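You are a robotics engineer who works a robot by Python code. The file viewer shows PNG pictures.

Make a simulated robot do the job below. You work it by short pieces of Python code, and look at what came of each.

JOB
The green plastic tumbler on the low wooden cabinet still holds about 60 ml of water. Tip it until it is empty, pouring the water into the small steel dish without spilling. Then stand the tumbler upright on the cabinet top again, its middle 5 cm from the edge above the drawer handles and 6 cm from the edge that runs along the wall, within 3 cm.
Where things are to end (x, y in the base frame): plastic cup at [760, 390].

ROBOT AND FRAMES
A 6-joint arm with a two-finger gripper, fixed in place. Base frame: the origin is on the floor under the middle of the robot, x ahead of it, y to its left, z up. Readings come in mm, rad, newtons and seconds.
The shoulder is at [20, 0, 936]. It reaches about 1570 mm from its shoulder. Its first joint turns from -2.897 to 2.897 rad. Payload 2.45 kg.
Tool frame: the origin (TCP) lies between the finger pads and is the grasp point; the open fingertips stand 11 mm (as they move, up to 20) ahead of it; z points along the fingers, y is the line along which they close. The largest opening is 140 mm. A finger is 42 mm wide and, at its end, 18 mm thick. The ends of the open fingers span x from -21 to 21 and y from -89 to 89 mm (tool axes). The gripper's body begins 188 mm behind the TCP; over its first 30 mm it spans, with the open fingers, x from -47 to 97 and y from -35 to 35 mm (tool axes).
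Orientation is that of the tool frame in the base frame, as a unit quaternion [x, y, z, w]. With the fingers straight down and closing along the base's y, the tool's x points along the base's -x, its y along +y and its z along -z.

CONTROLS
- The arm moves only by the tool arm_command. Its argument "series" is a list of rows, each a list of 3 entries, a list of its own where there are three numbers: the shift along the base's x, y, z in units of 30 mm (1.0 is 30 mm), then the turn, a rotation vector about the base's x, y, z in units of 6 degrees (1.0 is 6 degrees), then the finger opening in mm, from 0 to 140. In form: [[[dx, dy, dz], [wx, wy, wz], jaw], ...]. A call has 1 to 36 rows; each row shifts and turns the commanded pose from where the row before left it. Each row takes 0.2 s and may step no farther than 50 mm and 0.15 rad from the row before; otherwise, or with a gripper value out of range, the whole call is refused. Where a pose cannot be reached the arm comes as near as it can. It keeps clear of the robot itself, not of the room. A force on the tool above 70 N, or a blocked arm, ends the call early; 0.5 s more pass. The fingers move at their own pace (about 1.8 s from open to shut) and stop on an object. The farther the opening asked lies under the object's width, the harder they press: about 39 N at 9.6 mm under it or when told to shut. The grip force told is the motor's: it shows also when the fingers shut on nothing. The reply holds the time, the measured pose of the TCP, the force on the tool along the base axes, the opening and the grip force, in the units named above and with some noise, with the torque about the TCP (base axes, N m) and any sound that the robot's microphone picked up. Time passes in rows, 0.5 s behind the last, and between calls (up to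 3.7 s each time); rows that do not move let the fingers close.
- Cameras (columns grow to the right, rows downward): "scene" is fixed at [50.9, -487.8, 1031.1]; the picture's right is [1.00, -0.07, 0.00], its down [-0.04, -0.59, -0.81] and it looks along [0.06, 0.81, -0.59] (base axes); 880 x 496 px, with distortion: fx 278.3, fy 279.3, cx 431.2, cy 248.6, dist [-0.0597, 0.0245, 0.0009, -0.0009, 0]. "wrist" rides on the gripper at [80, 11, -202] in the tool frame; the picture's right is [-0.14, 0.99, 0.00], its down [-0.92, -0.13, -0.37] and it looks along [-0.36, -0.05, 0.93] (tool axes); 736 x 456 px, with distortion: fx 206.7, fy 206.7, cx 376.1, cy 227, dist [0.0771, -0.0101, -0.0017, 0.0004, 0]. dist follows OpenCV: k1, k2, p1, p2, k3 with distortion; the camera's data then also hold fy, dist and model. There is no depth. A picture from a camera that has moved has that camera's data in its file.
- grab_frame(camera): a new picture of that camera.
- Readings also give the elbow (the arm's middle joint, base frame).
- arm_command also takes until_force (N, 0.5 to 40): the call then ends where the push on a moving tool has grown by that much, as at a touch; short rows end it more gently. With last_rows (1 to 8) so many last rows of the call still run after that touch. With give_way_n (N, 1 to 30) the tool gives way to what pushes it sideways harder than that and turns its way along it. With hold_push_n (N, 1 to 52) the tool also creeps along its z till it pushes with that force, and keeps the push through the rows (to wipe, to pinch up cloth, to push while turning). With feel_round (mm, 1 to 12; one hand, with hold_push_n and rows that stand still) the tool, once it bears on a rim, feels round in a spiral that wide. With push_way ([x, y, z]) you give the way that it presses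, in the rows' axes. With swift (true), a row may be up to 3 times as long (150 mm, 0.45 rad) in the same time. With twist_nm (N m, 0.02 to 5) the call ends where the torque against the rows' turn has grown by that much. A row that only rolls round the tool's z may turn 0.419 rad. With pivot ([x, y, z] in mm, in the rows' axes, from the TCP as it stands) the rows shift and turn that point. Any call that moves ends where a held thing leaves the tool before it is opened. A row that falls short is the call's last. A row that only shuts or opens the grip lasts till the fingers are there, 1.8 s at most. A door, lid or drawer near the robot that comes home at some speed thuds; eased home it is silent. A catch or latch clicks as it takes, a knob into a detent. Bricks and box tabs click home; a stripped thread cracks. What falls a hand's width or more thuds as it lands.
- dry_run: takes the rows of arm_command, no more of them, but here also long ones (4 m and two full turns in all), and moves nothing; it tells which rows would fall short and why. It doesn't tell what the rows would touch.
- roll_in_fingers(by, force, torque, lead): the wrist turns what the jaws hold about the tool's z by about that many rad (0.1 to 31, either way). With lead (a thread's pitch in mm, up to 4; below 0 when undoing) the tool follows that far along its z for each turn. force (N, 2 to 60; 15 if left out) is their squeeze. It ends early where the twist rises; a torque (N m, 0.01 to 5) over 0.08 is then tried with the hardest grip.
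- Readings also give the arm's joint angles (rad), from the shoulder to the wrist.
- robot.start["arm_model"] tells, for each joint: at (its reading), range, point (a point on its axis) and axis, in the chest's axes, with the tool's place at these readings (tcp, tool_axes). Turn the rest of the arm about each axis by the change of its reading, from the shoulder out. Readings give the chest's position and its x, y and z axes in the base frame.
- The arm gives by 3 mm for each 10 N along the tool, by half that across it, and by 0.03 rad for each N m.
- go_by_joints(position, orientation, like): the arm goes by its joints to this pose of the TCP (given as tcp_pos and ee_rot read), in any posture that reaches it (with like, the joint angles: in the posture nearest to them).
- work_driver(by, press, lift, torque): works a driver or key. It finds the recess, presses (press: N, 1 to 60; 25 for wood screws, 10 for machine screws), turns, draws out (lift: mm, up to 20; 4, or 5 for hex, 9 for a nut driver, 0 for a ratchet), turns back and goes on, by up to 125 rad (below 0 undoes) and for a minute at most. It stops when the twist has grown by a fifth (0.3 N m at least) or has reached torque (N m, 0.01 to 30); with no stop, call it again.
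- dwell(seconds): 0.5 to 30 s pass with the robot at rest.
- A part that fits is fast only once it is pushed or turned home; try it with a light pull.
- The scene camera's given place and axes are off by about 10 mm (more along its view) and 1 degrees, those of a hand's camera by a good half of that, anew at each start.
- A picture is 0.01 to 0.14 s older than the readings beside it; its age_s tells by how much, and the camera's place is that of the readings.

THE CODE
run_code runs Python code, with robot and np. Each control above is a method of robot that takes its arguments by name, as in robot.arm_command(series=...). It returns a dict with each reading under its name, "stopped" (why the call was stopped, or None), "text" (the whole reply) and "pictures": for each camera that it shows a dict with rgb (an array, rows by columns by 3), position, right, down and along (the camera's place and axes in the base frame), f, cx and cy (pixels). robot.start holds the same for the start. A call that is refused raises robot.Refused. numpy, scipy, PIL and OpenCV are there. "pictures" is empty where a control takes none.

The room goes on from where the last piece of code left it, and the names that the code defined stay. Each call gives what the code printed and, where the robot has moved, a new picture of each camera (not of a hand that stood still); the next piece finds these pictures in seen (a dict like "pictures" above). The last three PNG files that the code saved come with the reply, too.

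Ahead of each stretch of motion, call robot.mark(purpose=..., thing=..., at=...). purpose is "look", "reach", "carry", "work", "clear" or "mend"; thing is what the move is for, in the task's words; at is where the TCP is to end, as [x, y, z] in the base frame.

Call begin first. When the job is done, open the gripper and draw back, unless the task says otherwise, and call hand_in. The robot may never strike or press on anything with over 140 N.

Request:
begin()

```text
The code runs in /workdir/runs/start0.
time_s: 0.0
tcp_pos: [827.4, -43.6, 711.9]
ee_rot: [-0.001, 1.0, 0.0, 0.0]
ft_force: [0.3, -0.2, -0.2]
moment: [0.01, 0.01, 0.0]
grip_width: 140.1
grasp_force: 0.1
joint angles: [0.054, 0.653, 0.0, 1.901, 0.0, 0.59, -0.054]
elbow: [482.8, -26.8, 1462.5]
chest position: [-0.2, 0.3, 934.3]
chest axes: [[1.0, 0.0, -0.0001], [0.0, 1.0, 0.0], [0.0001, 0.0, 1.0]]
at 0 s; pictures: scene, wrist
```

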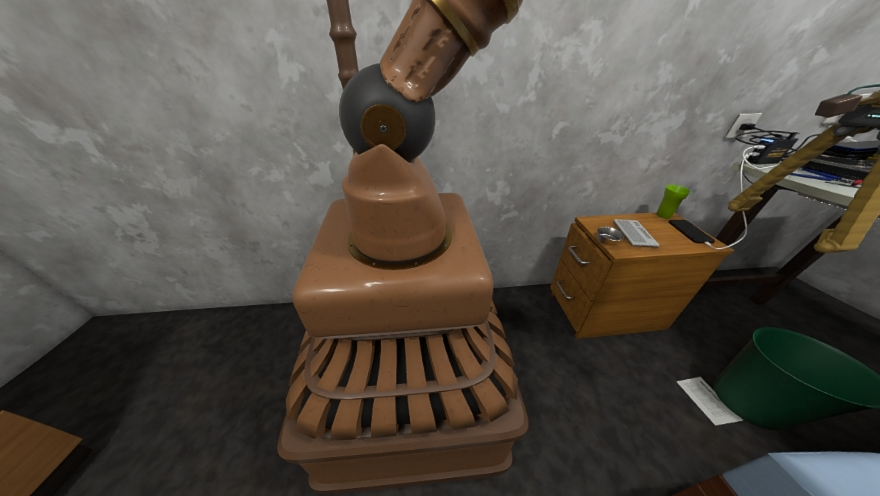

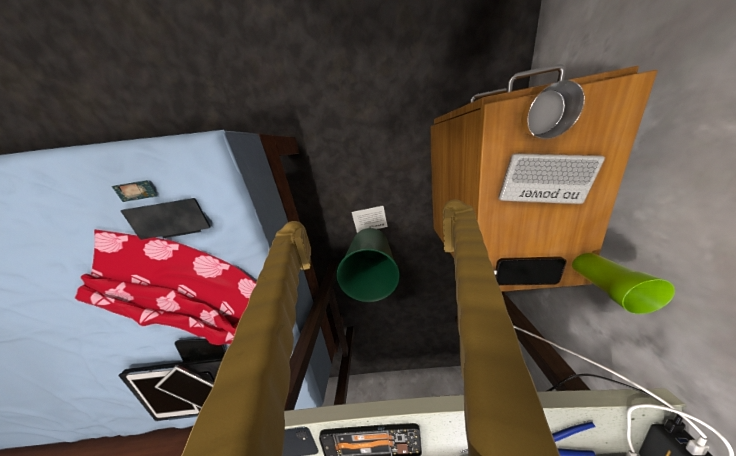

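```python
import numpy as np, cv2
from PIL import Image
s=robot.start
print(s.keys())
print(s['text'])
print(s['arm_model'])
for k,p in s['pictures'].items():
    print(k,{a:(b if a!='rgb' else b.shape) for a,b in p.items()})
def crop(p,x0,y0,x1,y1,sc,name):
    im=Image.fromarray(p['rgb']).crop((x0,y0,x1,y1)).resize(((x1-x0)*sc,(y1-y0)*sc),Image.BICUBIC)
    im.save(name)
P0=s['pictures']
crop(P0['scene'],540,160,780,350,5,'a.png')
crop(P0['wrist'],420,40,700,330,4,'b.png')
```

```text
dict_keys(['stopped', 'text', 'time_s', 'tcp_pos', 'ee_rot', 'ft_force', 'moment', 'grip_width', 'grasp_force', 'joint angles', 'elbow', 'chest position', 'chest axes', 'pictures', 'arm_model'])
time_s: 0.0
tcp_pos: [827.4, -43.6, 711.9]
ee_rot: [-0.001, 1.0, 0.0, 0.0]
ft_force: [0.3, -0.2, -0.2]
moment: [0.01, 0.01, 0.0]
grip_width: 140.1
grasp_force: 0.1
joint angles: [0.054, 0.653, 0.0, 1.901, 0.0, 0.59, -0.054]
elbow: [482.8, -26.8, 1462.5]
chest position: [-0.2, 0.3, 934.3]
chest axes: [[1.0, 0.0, -0.0001], [0.0, 1.0, 0.0], [0.0001, 0.0, 1.0]]
{'at': [0.05393, 0.65223, 0.0, 1.90014, 0.0, 0.58922, -0.05411], 'range': [[-2.86234, 2.86234], [-1.46608, 2.05949], [0.0, 0.0], [0.03491, 2.56563], [-2.86234, 2.86234], [-2.00713, 2.00713], [-3.00197, 3.00197]], 'point': [[19.9, 0.0, -216.9], [19.9, 0.0, 0.3], [147.1, -6.9, 167.2], [482.2, -25.0, 527.5], [619.8, -32.4, 407.9], [827.4, -43.6, 97.0], [827.4, -43.6, 27.0]], 'axis': [[0.0001, 0.0, -1.0], [0.054, 0.9985, 0.0], [0.0, 0.0, 0.0], [0.054, 0.9985, 0.0], [0.5551, -0.03, -0.8313], [0.0539, 0.9985, 0.0], [0.0002, 0.0, -1.0]], 'slides': [False, False, False, False, False, False, False], 'tcp': [827.4, -43.6, -223.0], 'tool_axes': [[-1.0, -0.0001, -0.0002], [-0.0001, 1.0, 0.0], [0.0002, 0.0, -1.0]]}
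scene {'position': array([  50.9, -487.8, 1031.1]), 'right': array([ 0.9975, -0.0708,  0.    ]), 'down': array([-0.0417, -0.5869, -0.8086]), 'along': array([ 0.0572,  0.8065, -0.5884]), 'f': 278.3, 'cx': 431.2, 'cy': 248.6, 'fy': 279.3, 'dist': array([-0.0597,  0.0245,  0.0009, -0.0009,  0.    ]), 'model': 'radial', 'age_s': 0.072, 'rgb': (496, 880, 3)}
wrist {'position': array([747.7, -34. , 914.7]), 'right': array([ 1.358e-01,  9.907e-01, -2.000e-04]), 'down': array([ 0.9204, -0.1261,  0.37  ]), 'along': array([ 0.3665, -0.0504, -0.929 ]), 'f': 206.7, 'cx': 376.1, 'cy': 227.0, 'fy': 206.7, 'dist': array([ 0.0771, -0.0101, -0.0017,  0.0004,  0.    ]), 'model': 'radial', 'age_s': 0.047, 'rgb': (456, 736, 3)}
at 0 s; pictures: a.png, b.png
```

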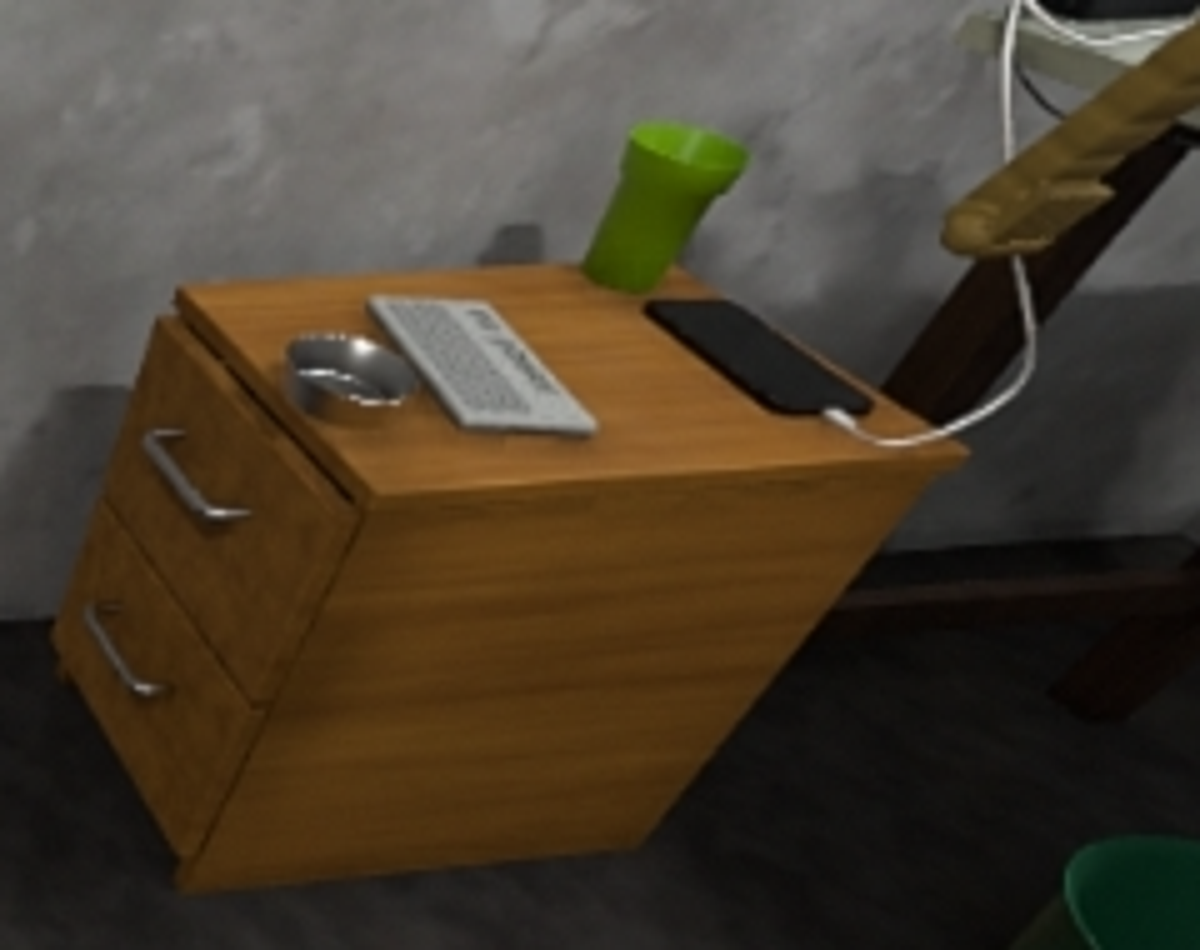

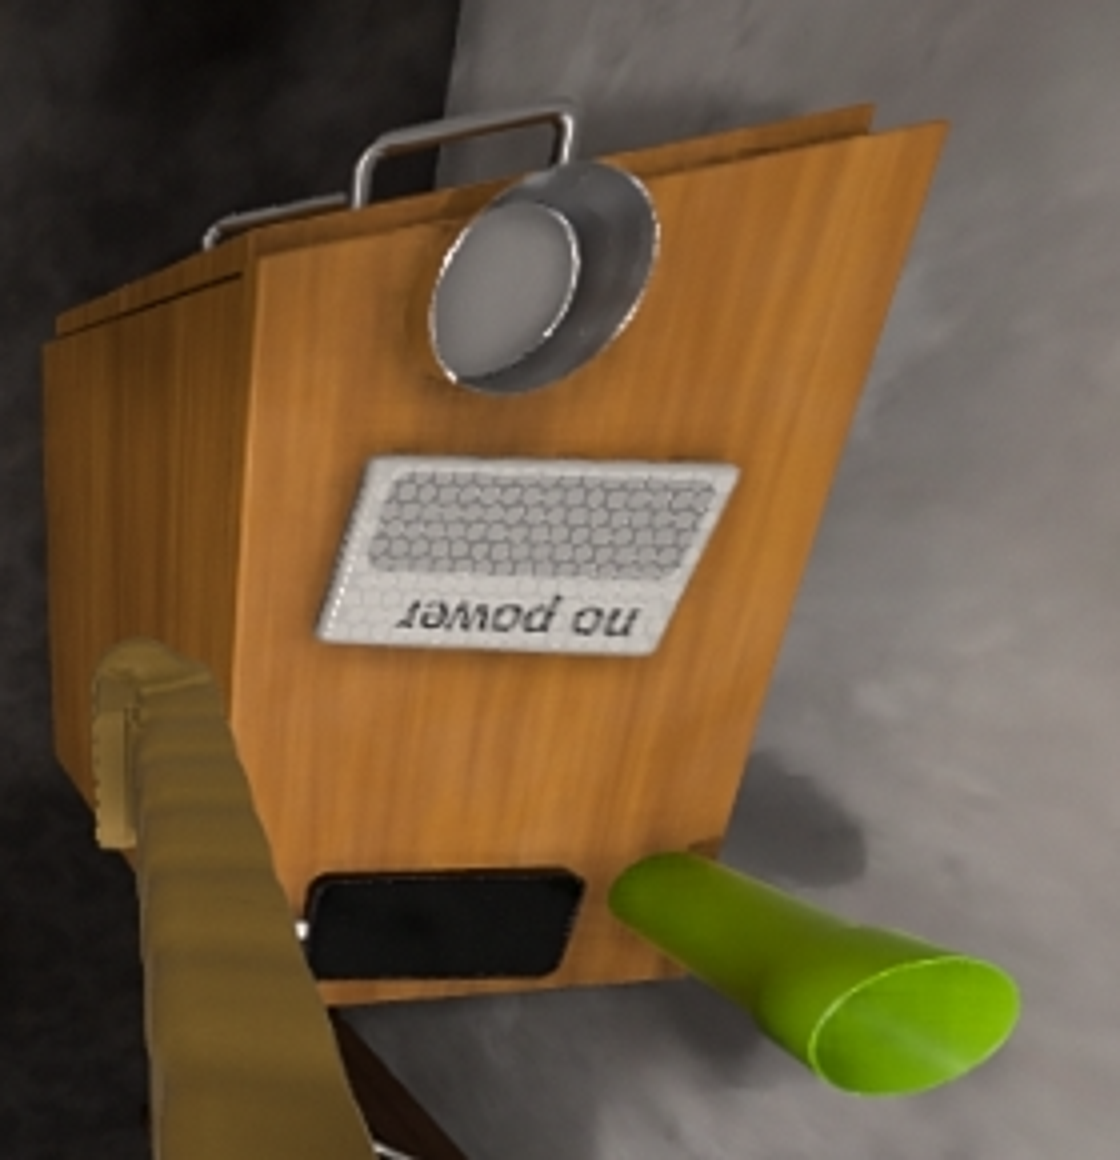

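```python
from scipy.spatial.transform import Rotation as Rot
from scipy.optimize import least_squares
np.set_printoptions(precision=3,suppress=True,linewidth=150)
def K(p): return np.array([[p['f'],0,p['cx']],[0,p.get('fy',p['f']),p['cy']],[0,0,1.]])
def RM(p): return np.array([p['right'],p['down'],p['along']])
def ray(p,uv):
    n=cv2.undistortPointsIter(np.array([[uv]],float),K(p),np.array(p['dist'],float),None,None,(3,100,1e-9))[0,0]
    d=RM(p).T@np.array([n[0],n[1],1.]); return np.array(p['position'],float),d/np.linalg.norm(d)
def proj(p,X):
    X=np.atleast_2d(X).astype(float)
    c=(X-p['position'])@RM(p).T
    return cv2.projectPoints(c,np.zeros(3),np.zeros(3),K(p),np.array(p['dist'],float))[0][:,0]
def onz(p,uv,z):
    o,d=ray(p,uv); return o+d*(z-o[2])/d[2]
def tri(obs):
    A=np.zeros((3,3));b=np.zeros(3);L=[]
    for p,uv in obs:
        o,d=ray(p,uv);M=np.eye(3)-np.outer(d,d);A+=M;b+=M@o;L.append((o,M))
    X=np.linalg.solve(A,b); return X,[round(float(np.linalg.norm(M@(X-o))),1) for o,M in L]
S=lambda u,v:(540+u/5-.5,160+v/5-.5)
W=lambda u,v:(420+u/4-.5,40+v/4-.5)
sc,wr=P0['scene'],P0['wrist']
pairs={'A':((178,288),(949,120)),'B':((372,496),(260,257)),'kb1':((368,297),(741,466)),'kb2':((462,426),(370,457)),'kb3':((597,428),(317,637)),'kb4':((487,302),(655,655)),
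'rim':((689,145),(915,1025)),'dish':((352,369),(545,277)),'plug':((835,415),(303,930)),'floorB':((180,890),(44,345)),'drawerA':((160,318),(873,103))}
for k,(a,b) in pairs.items(): print(k,*tri([(sc,S(*a)),(wr,W(*b))]))
```

```text
A [709.25  442.472 471.679] [7.9, 7.9]
B [709.694 173.724 470.671] [5.7, 5.7]
kb1 [831.564 382.476 493.428] [8.9, 8.9]
kb2 [801.481 222.584 488.212] [6.1, 6.1]
kb3 [882.671 201.122 498.469] [6.0, 6.0]
kb4 [915.759 360.93  499.565] [8.5, 8.5]
rim [1049.611  388.84   612.883] [10.2, 10.2]
dish [740.049 270.078 506.935] [5.3, 5.3]
plug [1053.233  199.227  505.701] [3.2, 3.2]
floorB [714.911 177.988  45.595] [4.7, 4.7]
drawerA [695.534 432.787 449.901] [7.7, 7.7]
at 0 s; pictures: none, as the robot has not moved
```

```python
def avg(cam,n=8):
    fr=[robot.grab_frame(camera=cam) for i in range(n)]
    ps=[f['pictures'][cam] for f in fr]
    p=dict(ps[-1]); p['rgb']=np.mean([q['rgb'].astype(float) for q in ps],0).round().astype(np.uint8)
    for k in ('position','right','down','along'): p[k]=np.mean([q[k] for q in ps],0)
    return p,fr[-1]
sc0,f=avg('scene',6); print(f['text'])
wr0,f=avg('wrist',6); print(f['text'])
def crop(p,x0,y0,x1,y1,sc,name,gamma=1.0,pts=None):
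    a=(255*(p['rgb']/255.)**gamma).astype(np.uint8)
    im=np.array(Image.fromarray(a).crop((x0,y0,x1,y1)).resize(((x1-x0)*sc,(y1-y0)*sc),Image.BICUBIC))
    if pts is not None:
        for u,v in pts:
            if abs(u)<5000 and abs(v)<5000: cv2.circle(im,(int(round((u+.5-x0)*sc-.5)),int(round((v+.5-y0)*sc-.5))),1,(255,0,255),-1)
    Image.fromarray(im).save(name)
crop(sc0,640,60,880,320,5,'a.png',0.7)
crop(wr0,400,220,736,456,4,'b.png',0.7)
crop(wr0,0,0,736,456,2,'c.png',0.7)
```

```text
taken
taken
at 0 s; pictures: a.png, b.png, c.png
```

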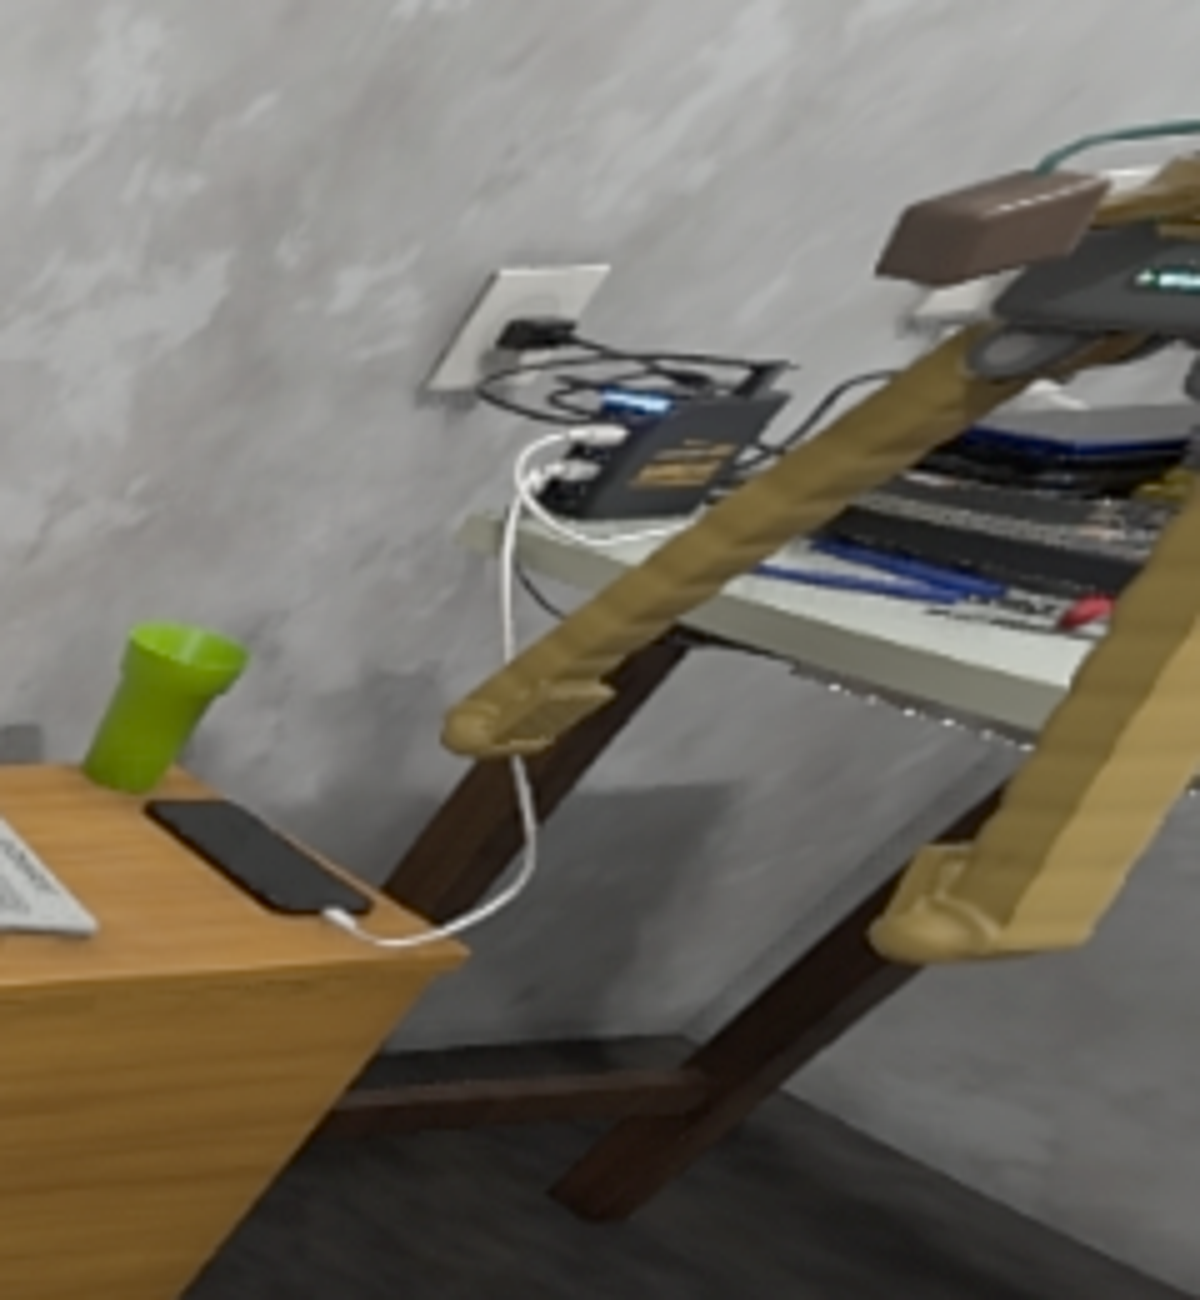

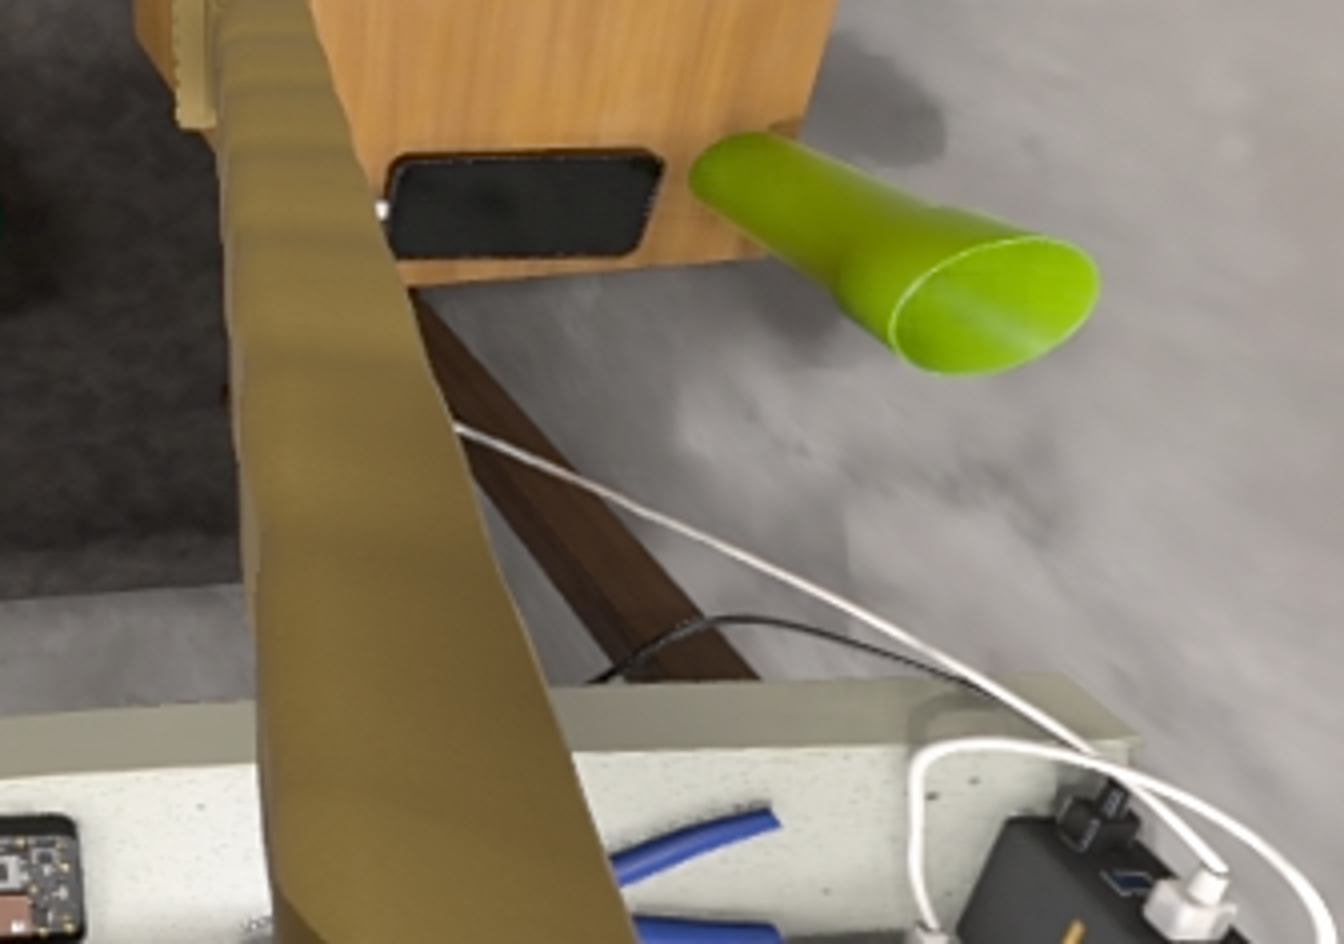

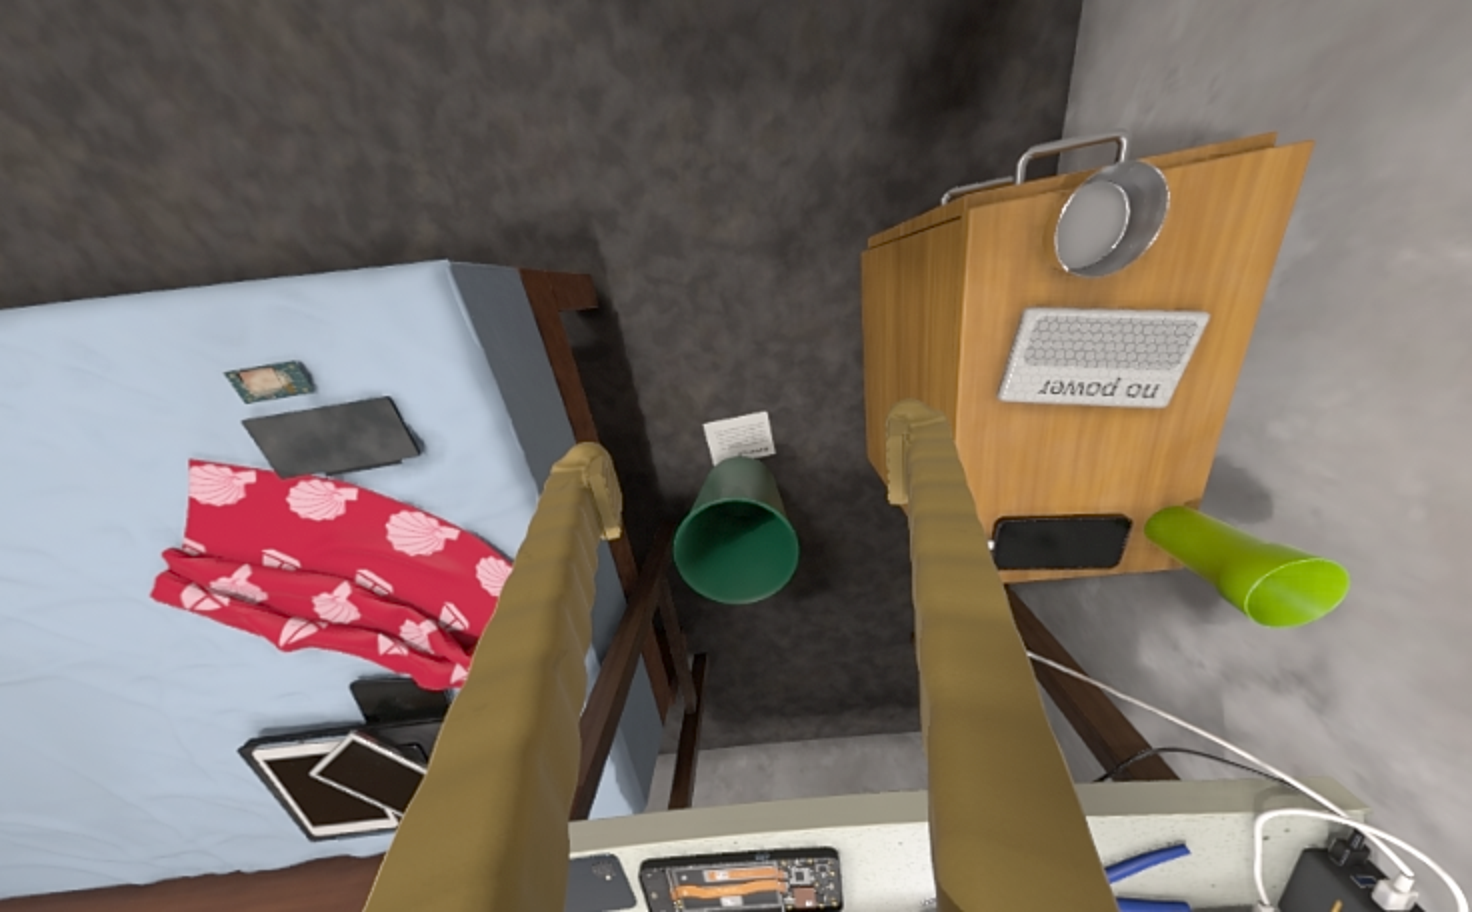

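```python
crop(sc0,660,320,880,496,5,'a.png',0.7)
crop(wr0,200,110,480,320,4,'b.png',0.7)
crop(sc0,0,0,880,496,2,'c.png',0.7)
```

```text
at 0 s; pictures: a.png, b.png, c.png
```

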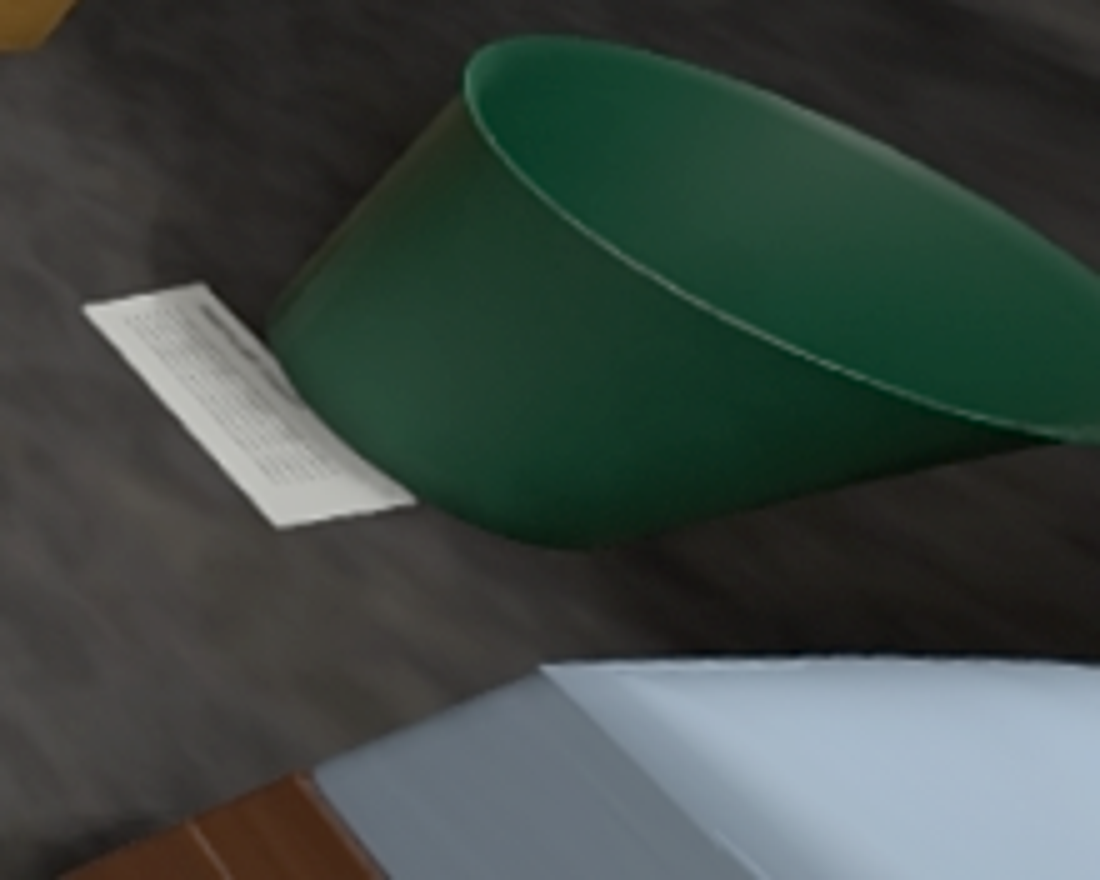

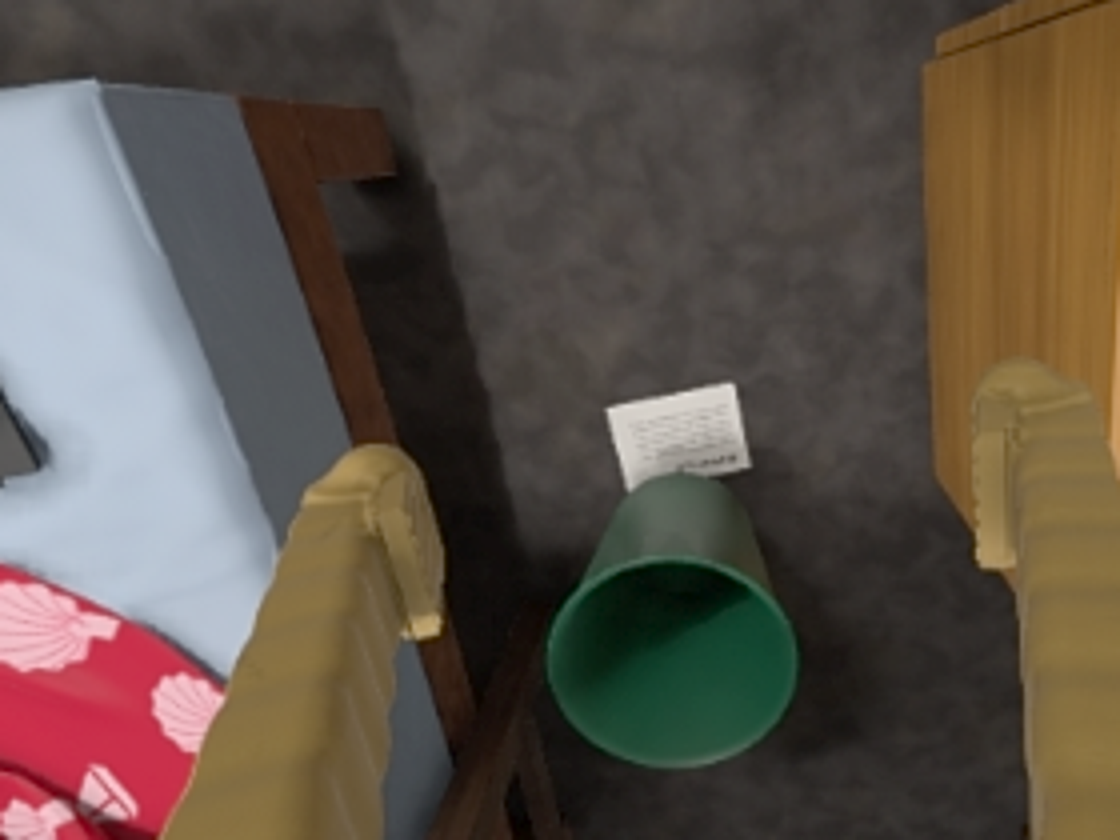

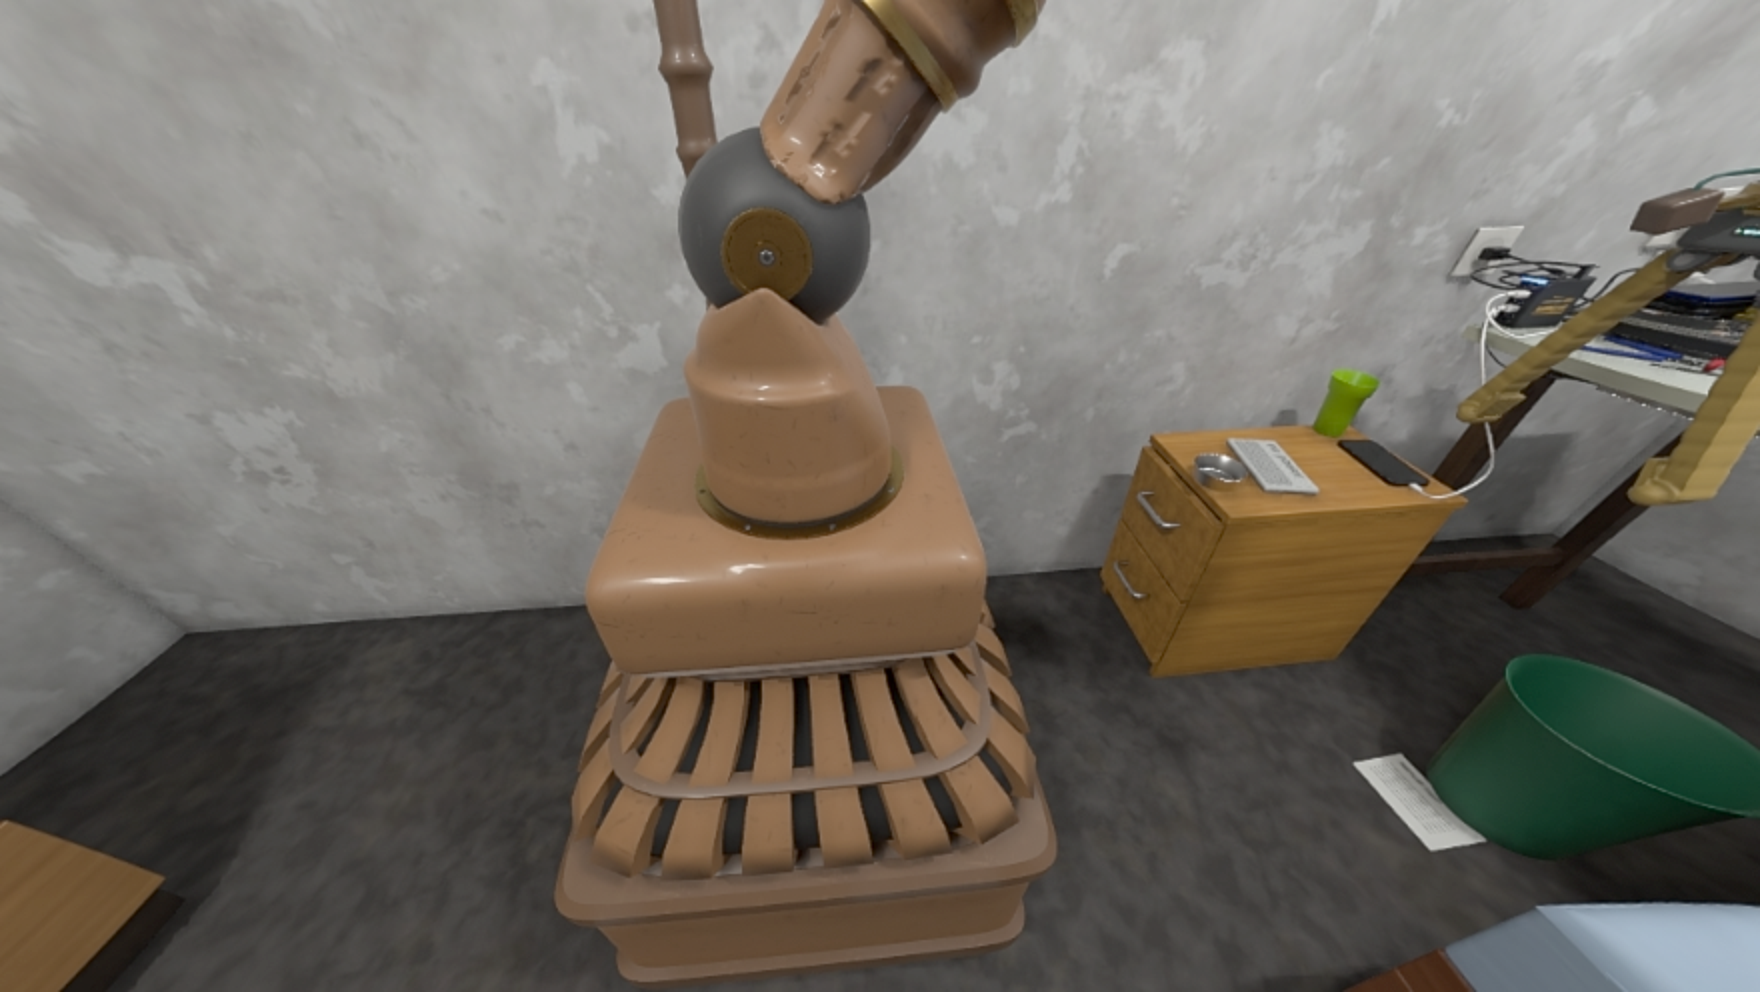

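```python
def C(x0,y0,s): return lambda u,v:(x0+u/s-.5,y0+v/s-.5)
S2=C(660,320,5);W2=C(200,110,4);S3=C(640,60,5);W3=C(400,220,4);F2=C(0,0,2)
def adj(p,d):
    # d: shift (cam axes), rotvec (cam axes)
    q=dict(p);R=RM(p); U,_,Vt=np.linalg.svd(R);R=U@Vt
    q['position']=np.array(p['position'])+R.T@d[:3]
    R2=Rot.from_rotvec(d[3:]).as_matrix().T@R
    q['right'],q['down'],q['along']=R2; return q
obs={k:[('s',S(*a)),('w0',W(*b))] for k,(a,b) in pairs.items() if k not in('rim','dish','plug')}
obs['p1']=[('s',S2(82,307)),('w0',W2(733,382))]
obs['p2']=[('s',S2(205,283)),('w0',W2(751,467))]
obs['p3']=[('s',S2(277,530)),('w0',W2(606,408))]
obs['bed']=[('s',S2(540,667)),('w0',W2(97,80))]
obs['desk']=[('s',S3(470,514)),('w0',W3(1146,738))]
obs['C']=[('s',S(968,452))]
obs['floorC']=[('s',S(640,848)),('w0',W2(936,475))]
obs['room']=[('s',F2(187,633))]
obs['room2']=[('s',S3(686,1035))]
views={'s':sc0,'w0':wr0}
names=list(obs)
X0={}
for k in names:
    X0[k]=tri([(views[c],uv) for c,uv in obs[k]])[0] if len(obs[k])>1 else onz(sc0,obs[k][0][1],470 if k=='C' else 0)
def res(x):
    cams={c:adj(v,x[:6] if c=='s' else x[6:12]) for c,v in views.items()}
    X=dict(zip(names,x[12:].reshape(-1,3)));r=[]
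    for k in names:
        for c,uv in obs[k]: r+=list((proj(cams[c],X[k])[0]-uv)/0.5)
    r+=list(x[:3]/8)+list(x[3:6]/0.012)+list(x[6:9]/4)+list(x[9:12]/0.007)
    for k in('p1','p2','p3','floorB','floorC','room','room2'): r.append(X[k][2]/1.5)
    r+=[(X['A'][2]-X['B'][2]),(X['C'][2]-X['B'][2])]
    r+=[(X[k][2]-X['kb1'][2])/2 for k in('kb2','kb3','kb4')]
    r+=[(X['B'][1]-X['floorB'][1])/8]
    u=X['A']-X['B'];v=X['C']-X['B'];r.append(u@v/np.linalg.norm(v)/1)
    return np.array(r)
x0=np.r_[np.zeros(12),np.concatenate([X0[k] for k in names])]
sol=least_squares(res,x0,x_scale=np.r_[[5]*3,[.01]*3,[5]*3,[.01]*3,[5]*(len(x0)-12)])
print(sol.x[:12],sol.cost)
for k,v in zip(names,sol.x[12:].reshape(-1,3)):print(k,v)
print(sol.fun)
dS,dW=sol.x[:6],sol.x[6:12]
scA,wrA=adj(sc0,dS),adj(wr0,dW)
for k in('rim','dish','plug'):
    a,b=pairs[k];print(k,*tri([(scA,S(*a)),(wrA,W(*b))]))
```

```text
[-2.178  0.137 -2.64  -0.014 -0.007  0.017  0.589  0.051  1.242  0.003 -0.004 -0.003] 6.945372235806123
A [708.604 454.384 444.894]
B [709.477 177.882 444.667]
kb1 [838.731 398.685 459.883]
kb2 [805.991 230.836 458.349]
kb3 [895.535 213.77  460.103]
kb4 [930.781 382.12  460.415]
floorB [712.631 181.417   0.031]
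drawerA [694.582 443.265 423.751]
p1 [1002.425  -41.936    0.023]
p2 [1109.525  -33.397    0.328]
p3 [1012.823 -191.729   -0.408]
bed [ 681.791 -355.366  408.931]
desk [1159.409  352.434  697.607]
C [1156.059  180.084  445.01 ]
floorC [1148.159  181.479    0.134]
room [-1566.971   504.231     0.   ]
room2 [2083.491  526.564    0.   ]
[-0.865 -0.566 -0.283 -0.171  0.779 -0.396  0.451  0.073 -0.328  0.411  0.032  0.157  0.589 -0.617 -0.042 -0.312  0.318  0.588  0.315 -0.134 -0.261
  0.263  0.001  0.139  0.496  0.546  0.45  -0.341 -0.3   -0.719 -0.186  0.029  0.057  0.068  0.125 -0.075 -0.326  0.44   0.233  0.429  0.318 -0.427
 -0.313 -0.43  -0.208 -0.018 -0.292  0.336 -0.2   -0.406 -0.117  0.046  0.052  0.799 -0.174  0.221  0.079  0.202  0.     0.    -0.     0.    -0.272
  0.017 -0.33  -1.125 -0.577  1.421  0.147  0.013  0.311  0.395 -0.598 -0.425  0.015  0.219 -0.272  0.021  0.09   0.     0.     0.227  0.343 -0.767
  0.11   0.266 -0.442  0.49 ]
rim [1084.848  424.83   570.274] [0.1, 0.1]
dish [741.39  278.446 479.693] [2.0, 2.0]
plug [1090.528  222.491  453.228] [0.4, 0.4]
at 0 s; pictures: none, as the robot has not moved
```

```python
crop(sc0,645,175,705,230,18,'a.png',0.8)
crop(wr0,565,240,685,325,10,'b.png',0.8)
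crop(wr0,515,70,600,150,12,'c.png',0.8)
```

```text
at 0 s; pictures: a.png, b.png, c.png
```

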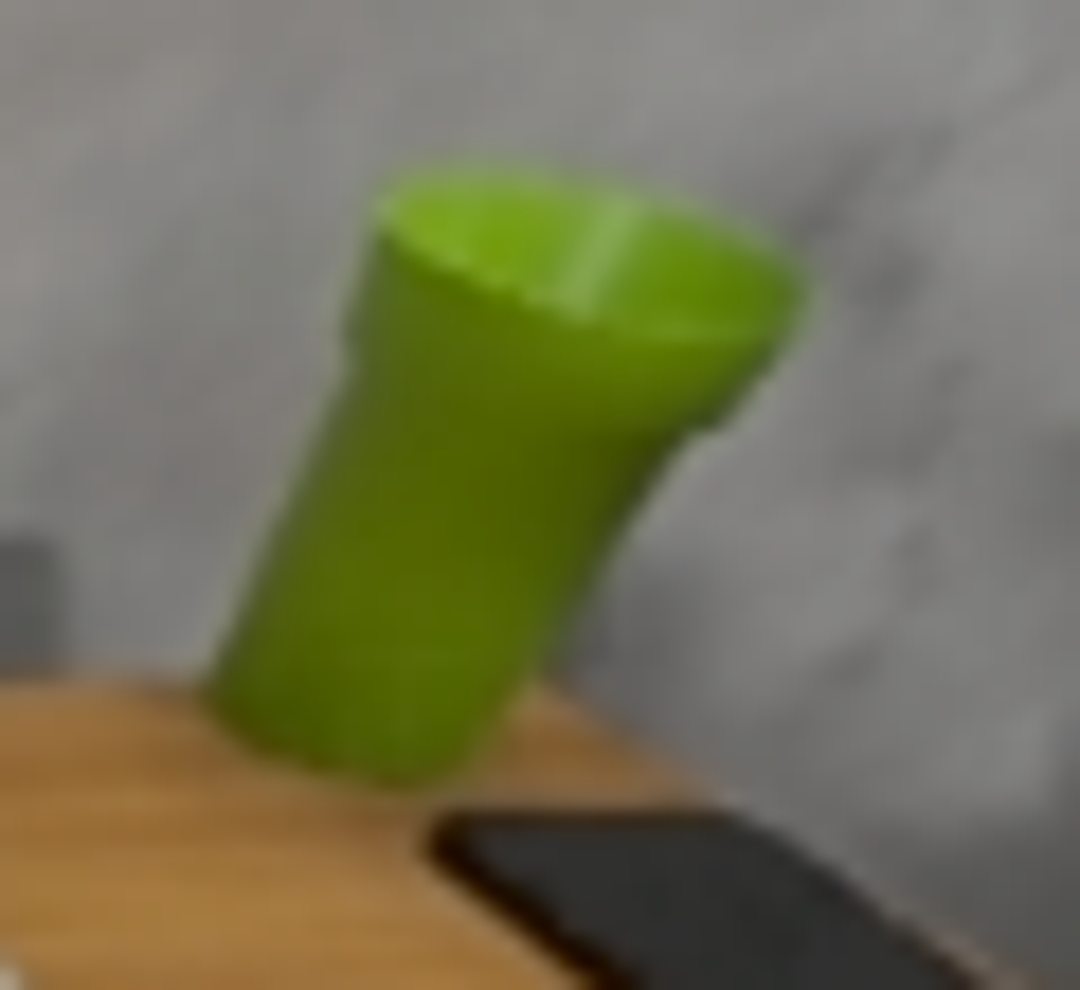

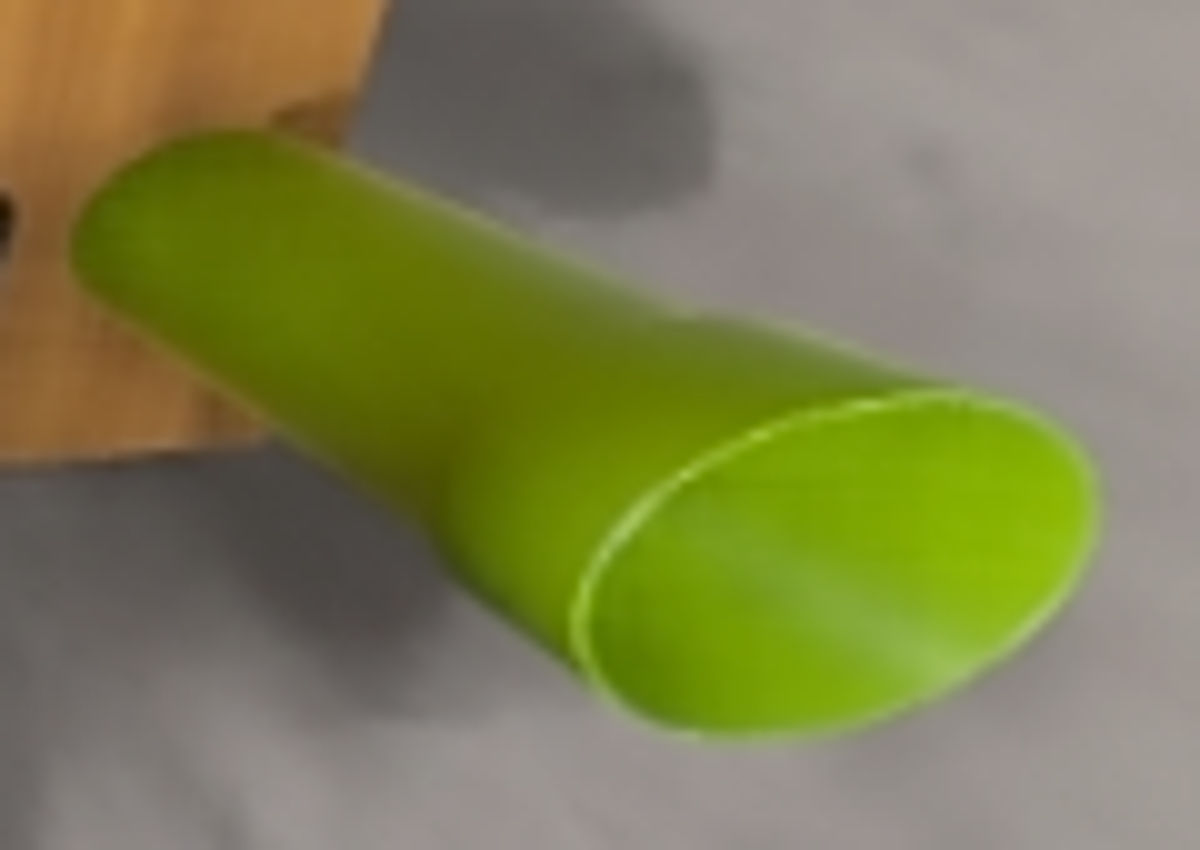

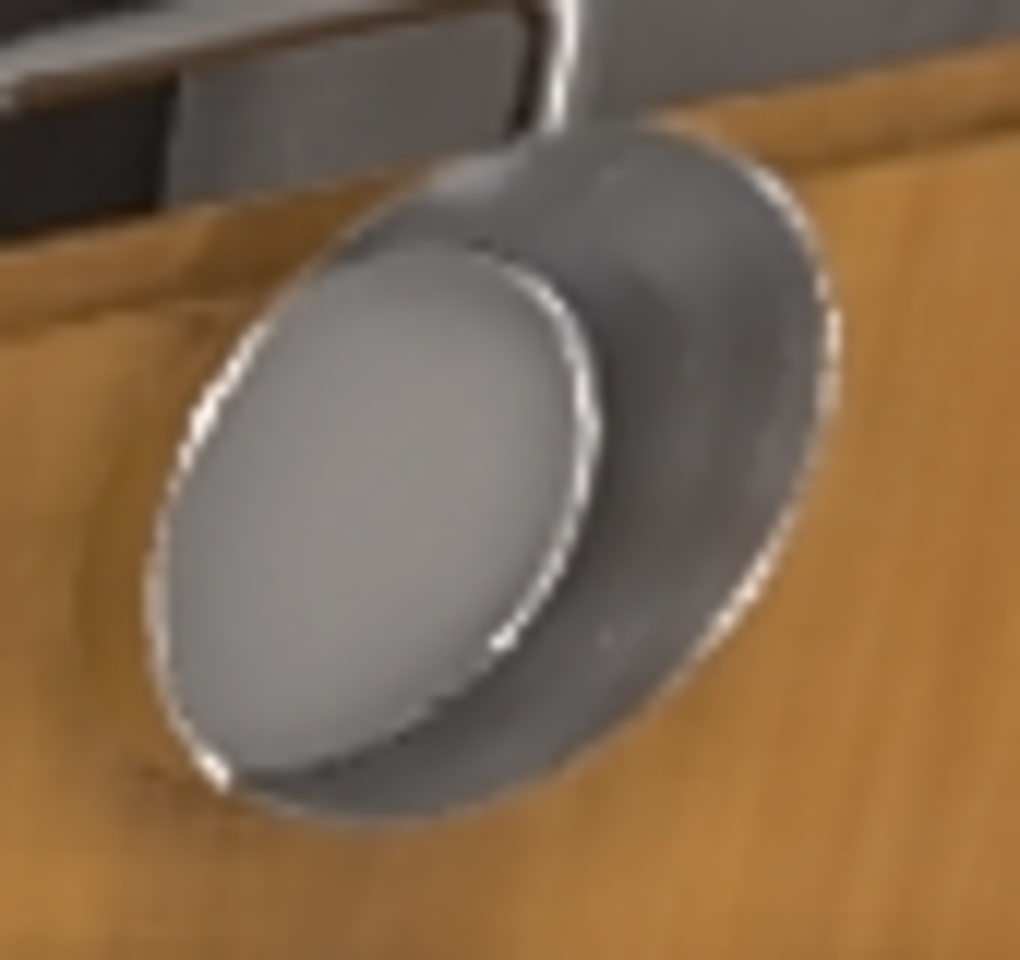

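```python
Sa=C(645,175,18);Wb=C(565,240,10);Wc=C(515,70,12)
rimS=[Sa(*p) for p in[(380,210),(420,178),(500,172),(600,185),(700,213),(780,255),(810,292),(770,330),(690,333),(580,315),(500,292),(430,255)]]
rimW=[Wb(*p) for p in[(577,630),(595,565),(635,518),(685,475),(760,435),(860,405),(940,395),(1030,410),(1085,455),(1100,510),(1075,585),(1010,650),(920,705),(830,733),(740,740),(660,730),(600,690)]]
footS=[Sa(*p) for p in[(207,700),(240,740),(310,772),(400,790),(450,777)]]
footW=[Wb(*p) for p in[(85,285),(70,245),(90,198),(140,158),(200,132),(250,128)]]
dishW=[Wc(*p) for p in[(215,772),(165,670),(153,580),(175,490),(205,418),(260,330),(350,235),(450,172),(620,127),(700,140),(770,185),(820,270),(833,340),(820,440),(785,535),(740,603),(660,700),(560,775),(450,818),(350,828),(270,808)]]
dishbW=[Wc(*p) for p in[(480,252),(540,290),(575,355),(590,430),(575,520),(540,590),(500,640),(420,715),(330,760),(270,772)]]
dishS=[S(*p) for p in[(287,352),(305,336),(345,335),(385,347),(412,368),(417,388),(398,402),(360,402),(320,388),(295,370)]]
def fitc(L,x0,z=None):
    def r(x):
        zz=x[3] if z is None else z;o=[]
        for p,pts in L:
            t=np.linspace(0,2*np.pi,1440);c=proj(p,np.c_[x[0]+x[2]*np.cos(t),x[1]+x[2]*np.sin(t),0*t+zz]).astype(np.float32)
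            o+=[cv2.pointPolygonTest(c,(float(u),float(v)),True) for u,v in pts]
        return np.array(o)
    s=least_squares(r,x0,diff_step=3e-4);return s.x,np.sqrt(np.mean(s.fun**2))
print('rim',fitc([(scA,rimS),(wrA,rimW)],[1085,425,40,570]))
print('foot',fitc([(scA,footS),(wrA,footW)],[1085,425,28,445]))
print('foot',fitc([(scA,footS),(wrA,footW)],[1085,425,28],445))
print('footW',fitc([(wrA,footW)],[1085,425,28],445))
print('dish',fitc([(scA,dishS),(wrA,dishW)],[745,278,40,480]))
print('dishb',fitc([(wrA,dishbW)],[745,278,35],447))
for n,uv in dict(a=(392,152),b=(668,148),c=(640,258),d=(385,258)).items():print('phone',onz(wrA,W3(*uv),453))
for uv in[(0,775),(250,765),(580,753),(900,745),(1146,738)]:print('desk',onz(wrA,W3(*uv),698))
# cable
cs=[S3(*p) for p in[(330,913),(360,935),(390,943),(440,932),(490,910),(520,882),(532,850),(527,800),(517,760),(508,650),(507,570),(515,510),(522,462),(545,440),(580,433)]]
cs=np.array(cs);cs=np.c_[np.interp(np.arange(0,14,.05),np.arange(15),cs[:,0]),np.interp(np.arange(0,14,.05),np.arange(15),cs[:,1])]
for uv in[(457,428),(600,490),(760,565),(900,640),(1050,725),(1150,800),(1220,870)]:
    b=min((tri([(scA,c),(wrA,W3(*uv))]) for c in cs),key=lambda t:t[1][0]);print('cable',b)
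```

```text
rim (array([1088.921,  426.516,   39.588,  569.056]), np.float64(0.21427497849797336))
foot (array([1085.692,  423.411,   26.147,  450.635]), np.float64(0.1857320659291126))
foot (array([1089.579,  428.306,   25.701]), np.float64(0.37724696171545297))
footW (array([1089.761,  428.562,   26.256]), np.float64(0.1426666282799826))
dish (array([743.705, 280.799,  43.421, 478.309]), np.float64(0.2092838509767863))
dishb (array([742.887, 282.013,  35.369]), np.float64(0.20052875485673438))
phone [1048.533  225.742  453.   ]
phone [1064.363  380.207  453.   ]
phone [1143.636  377.446  453.   ]
phone [1127.635  226.251  453.   ]
desk [1158.815  -52.294  698.   ]
desk [1161.529   46.615  698.   ]
desk [1160.708  168.213  698.   ]
desk [1159.566  275.264  698.   ]
desk [1158.613  351.789  698.   ]
cable (array([1180.656,  223.801,  536.685]), [0.0, 0.0])
cable (array([1985.076,  827.6  ,  -45.944]), [0.3, 0.3])
cable (array([1137.785,  271.612,  647.525]), [0.4, 0.4])
cable (array([1141.64 ,  294.814,  674.53 ]), [0.4, 0.4])
cable (array([1133.368,  305.075,  706.914]), [0.2, 0.2])
cable (array([1160.28 ,  333.059,  714.397]), [0.3, 0.3])
cable (array([1212.98 ,  377.223,  709.362]), [0.3, 0.3])
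at 0 s; pictures: none, as the robot has not moved
```

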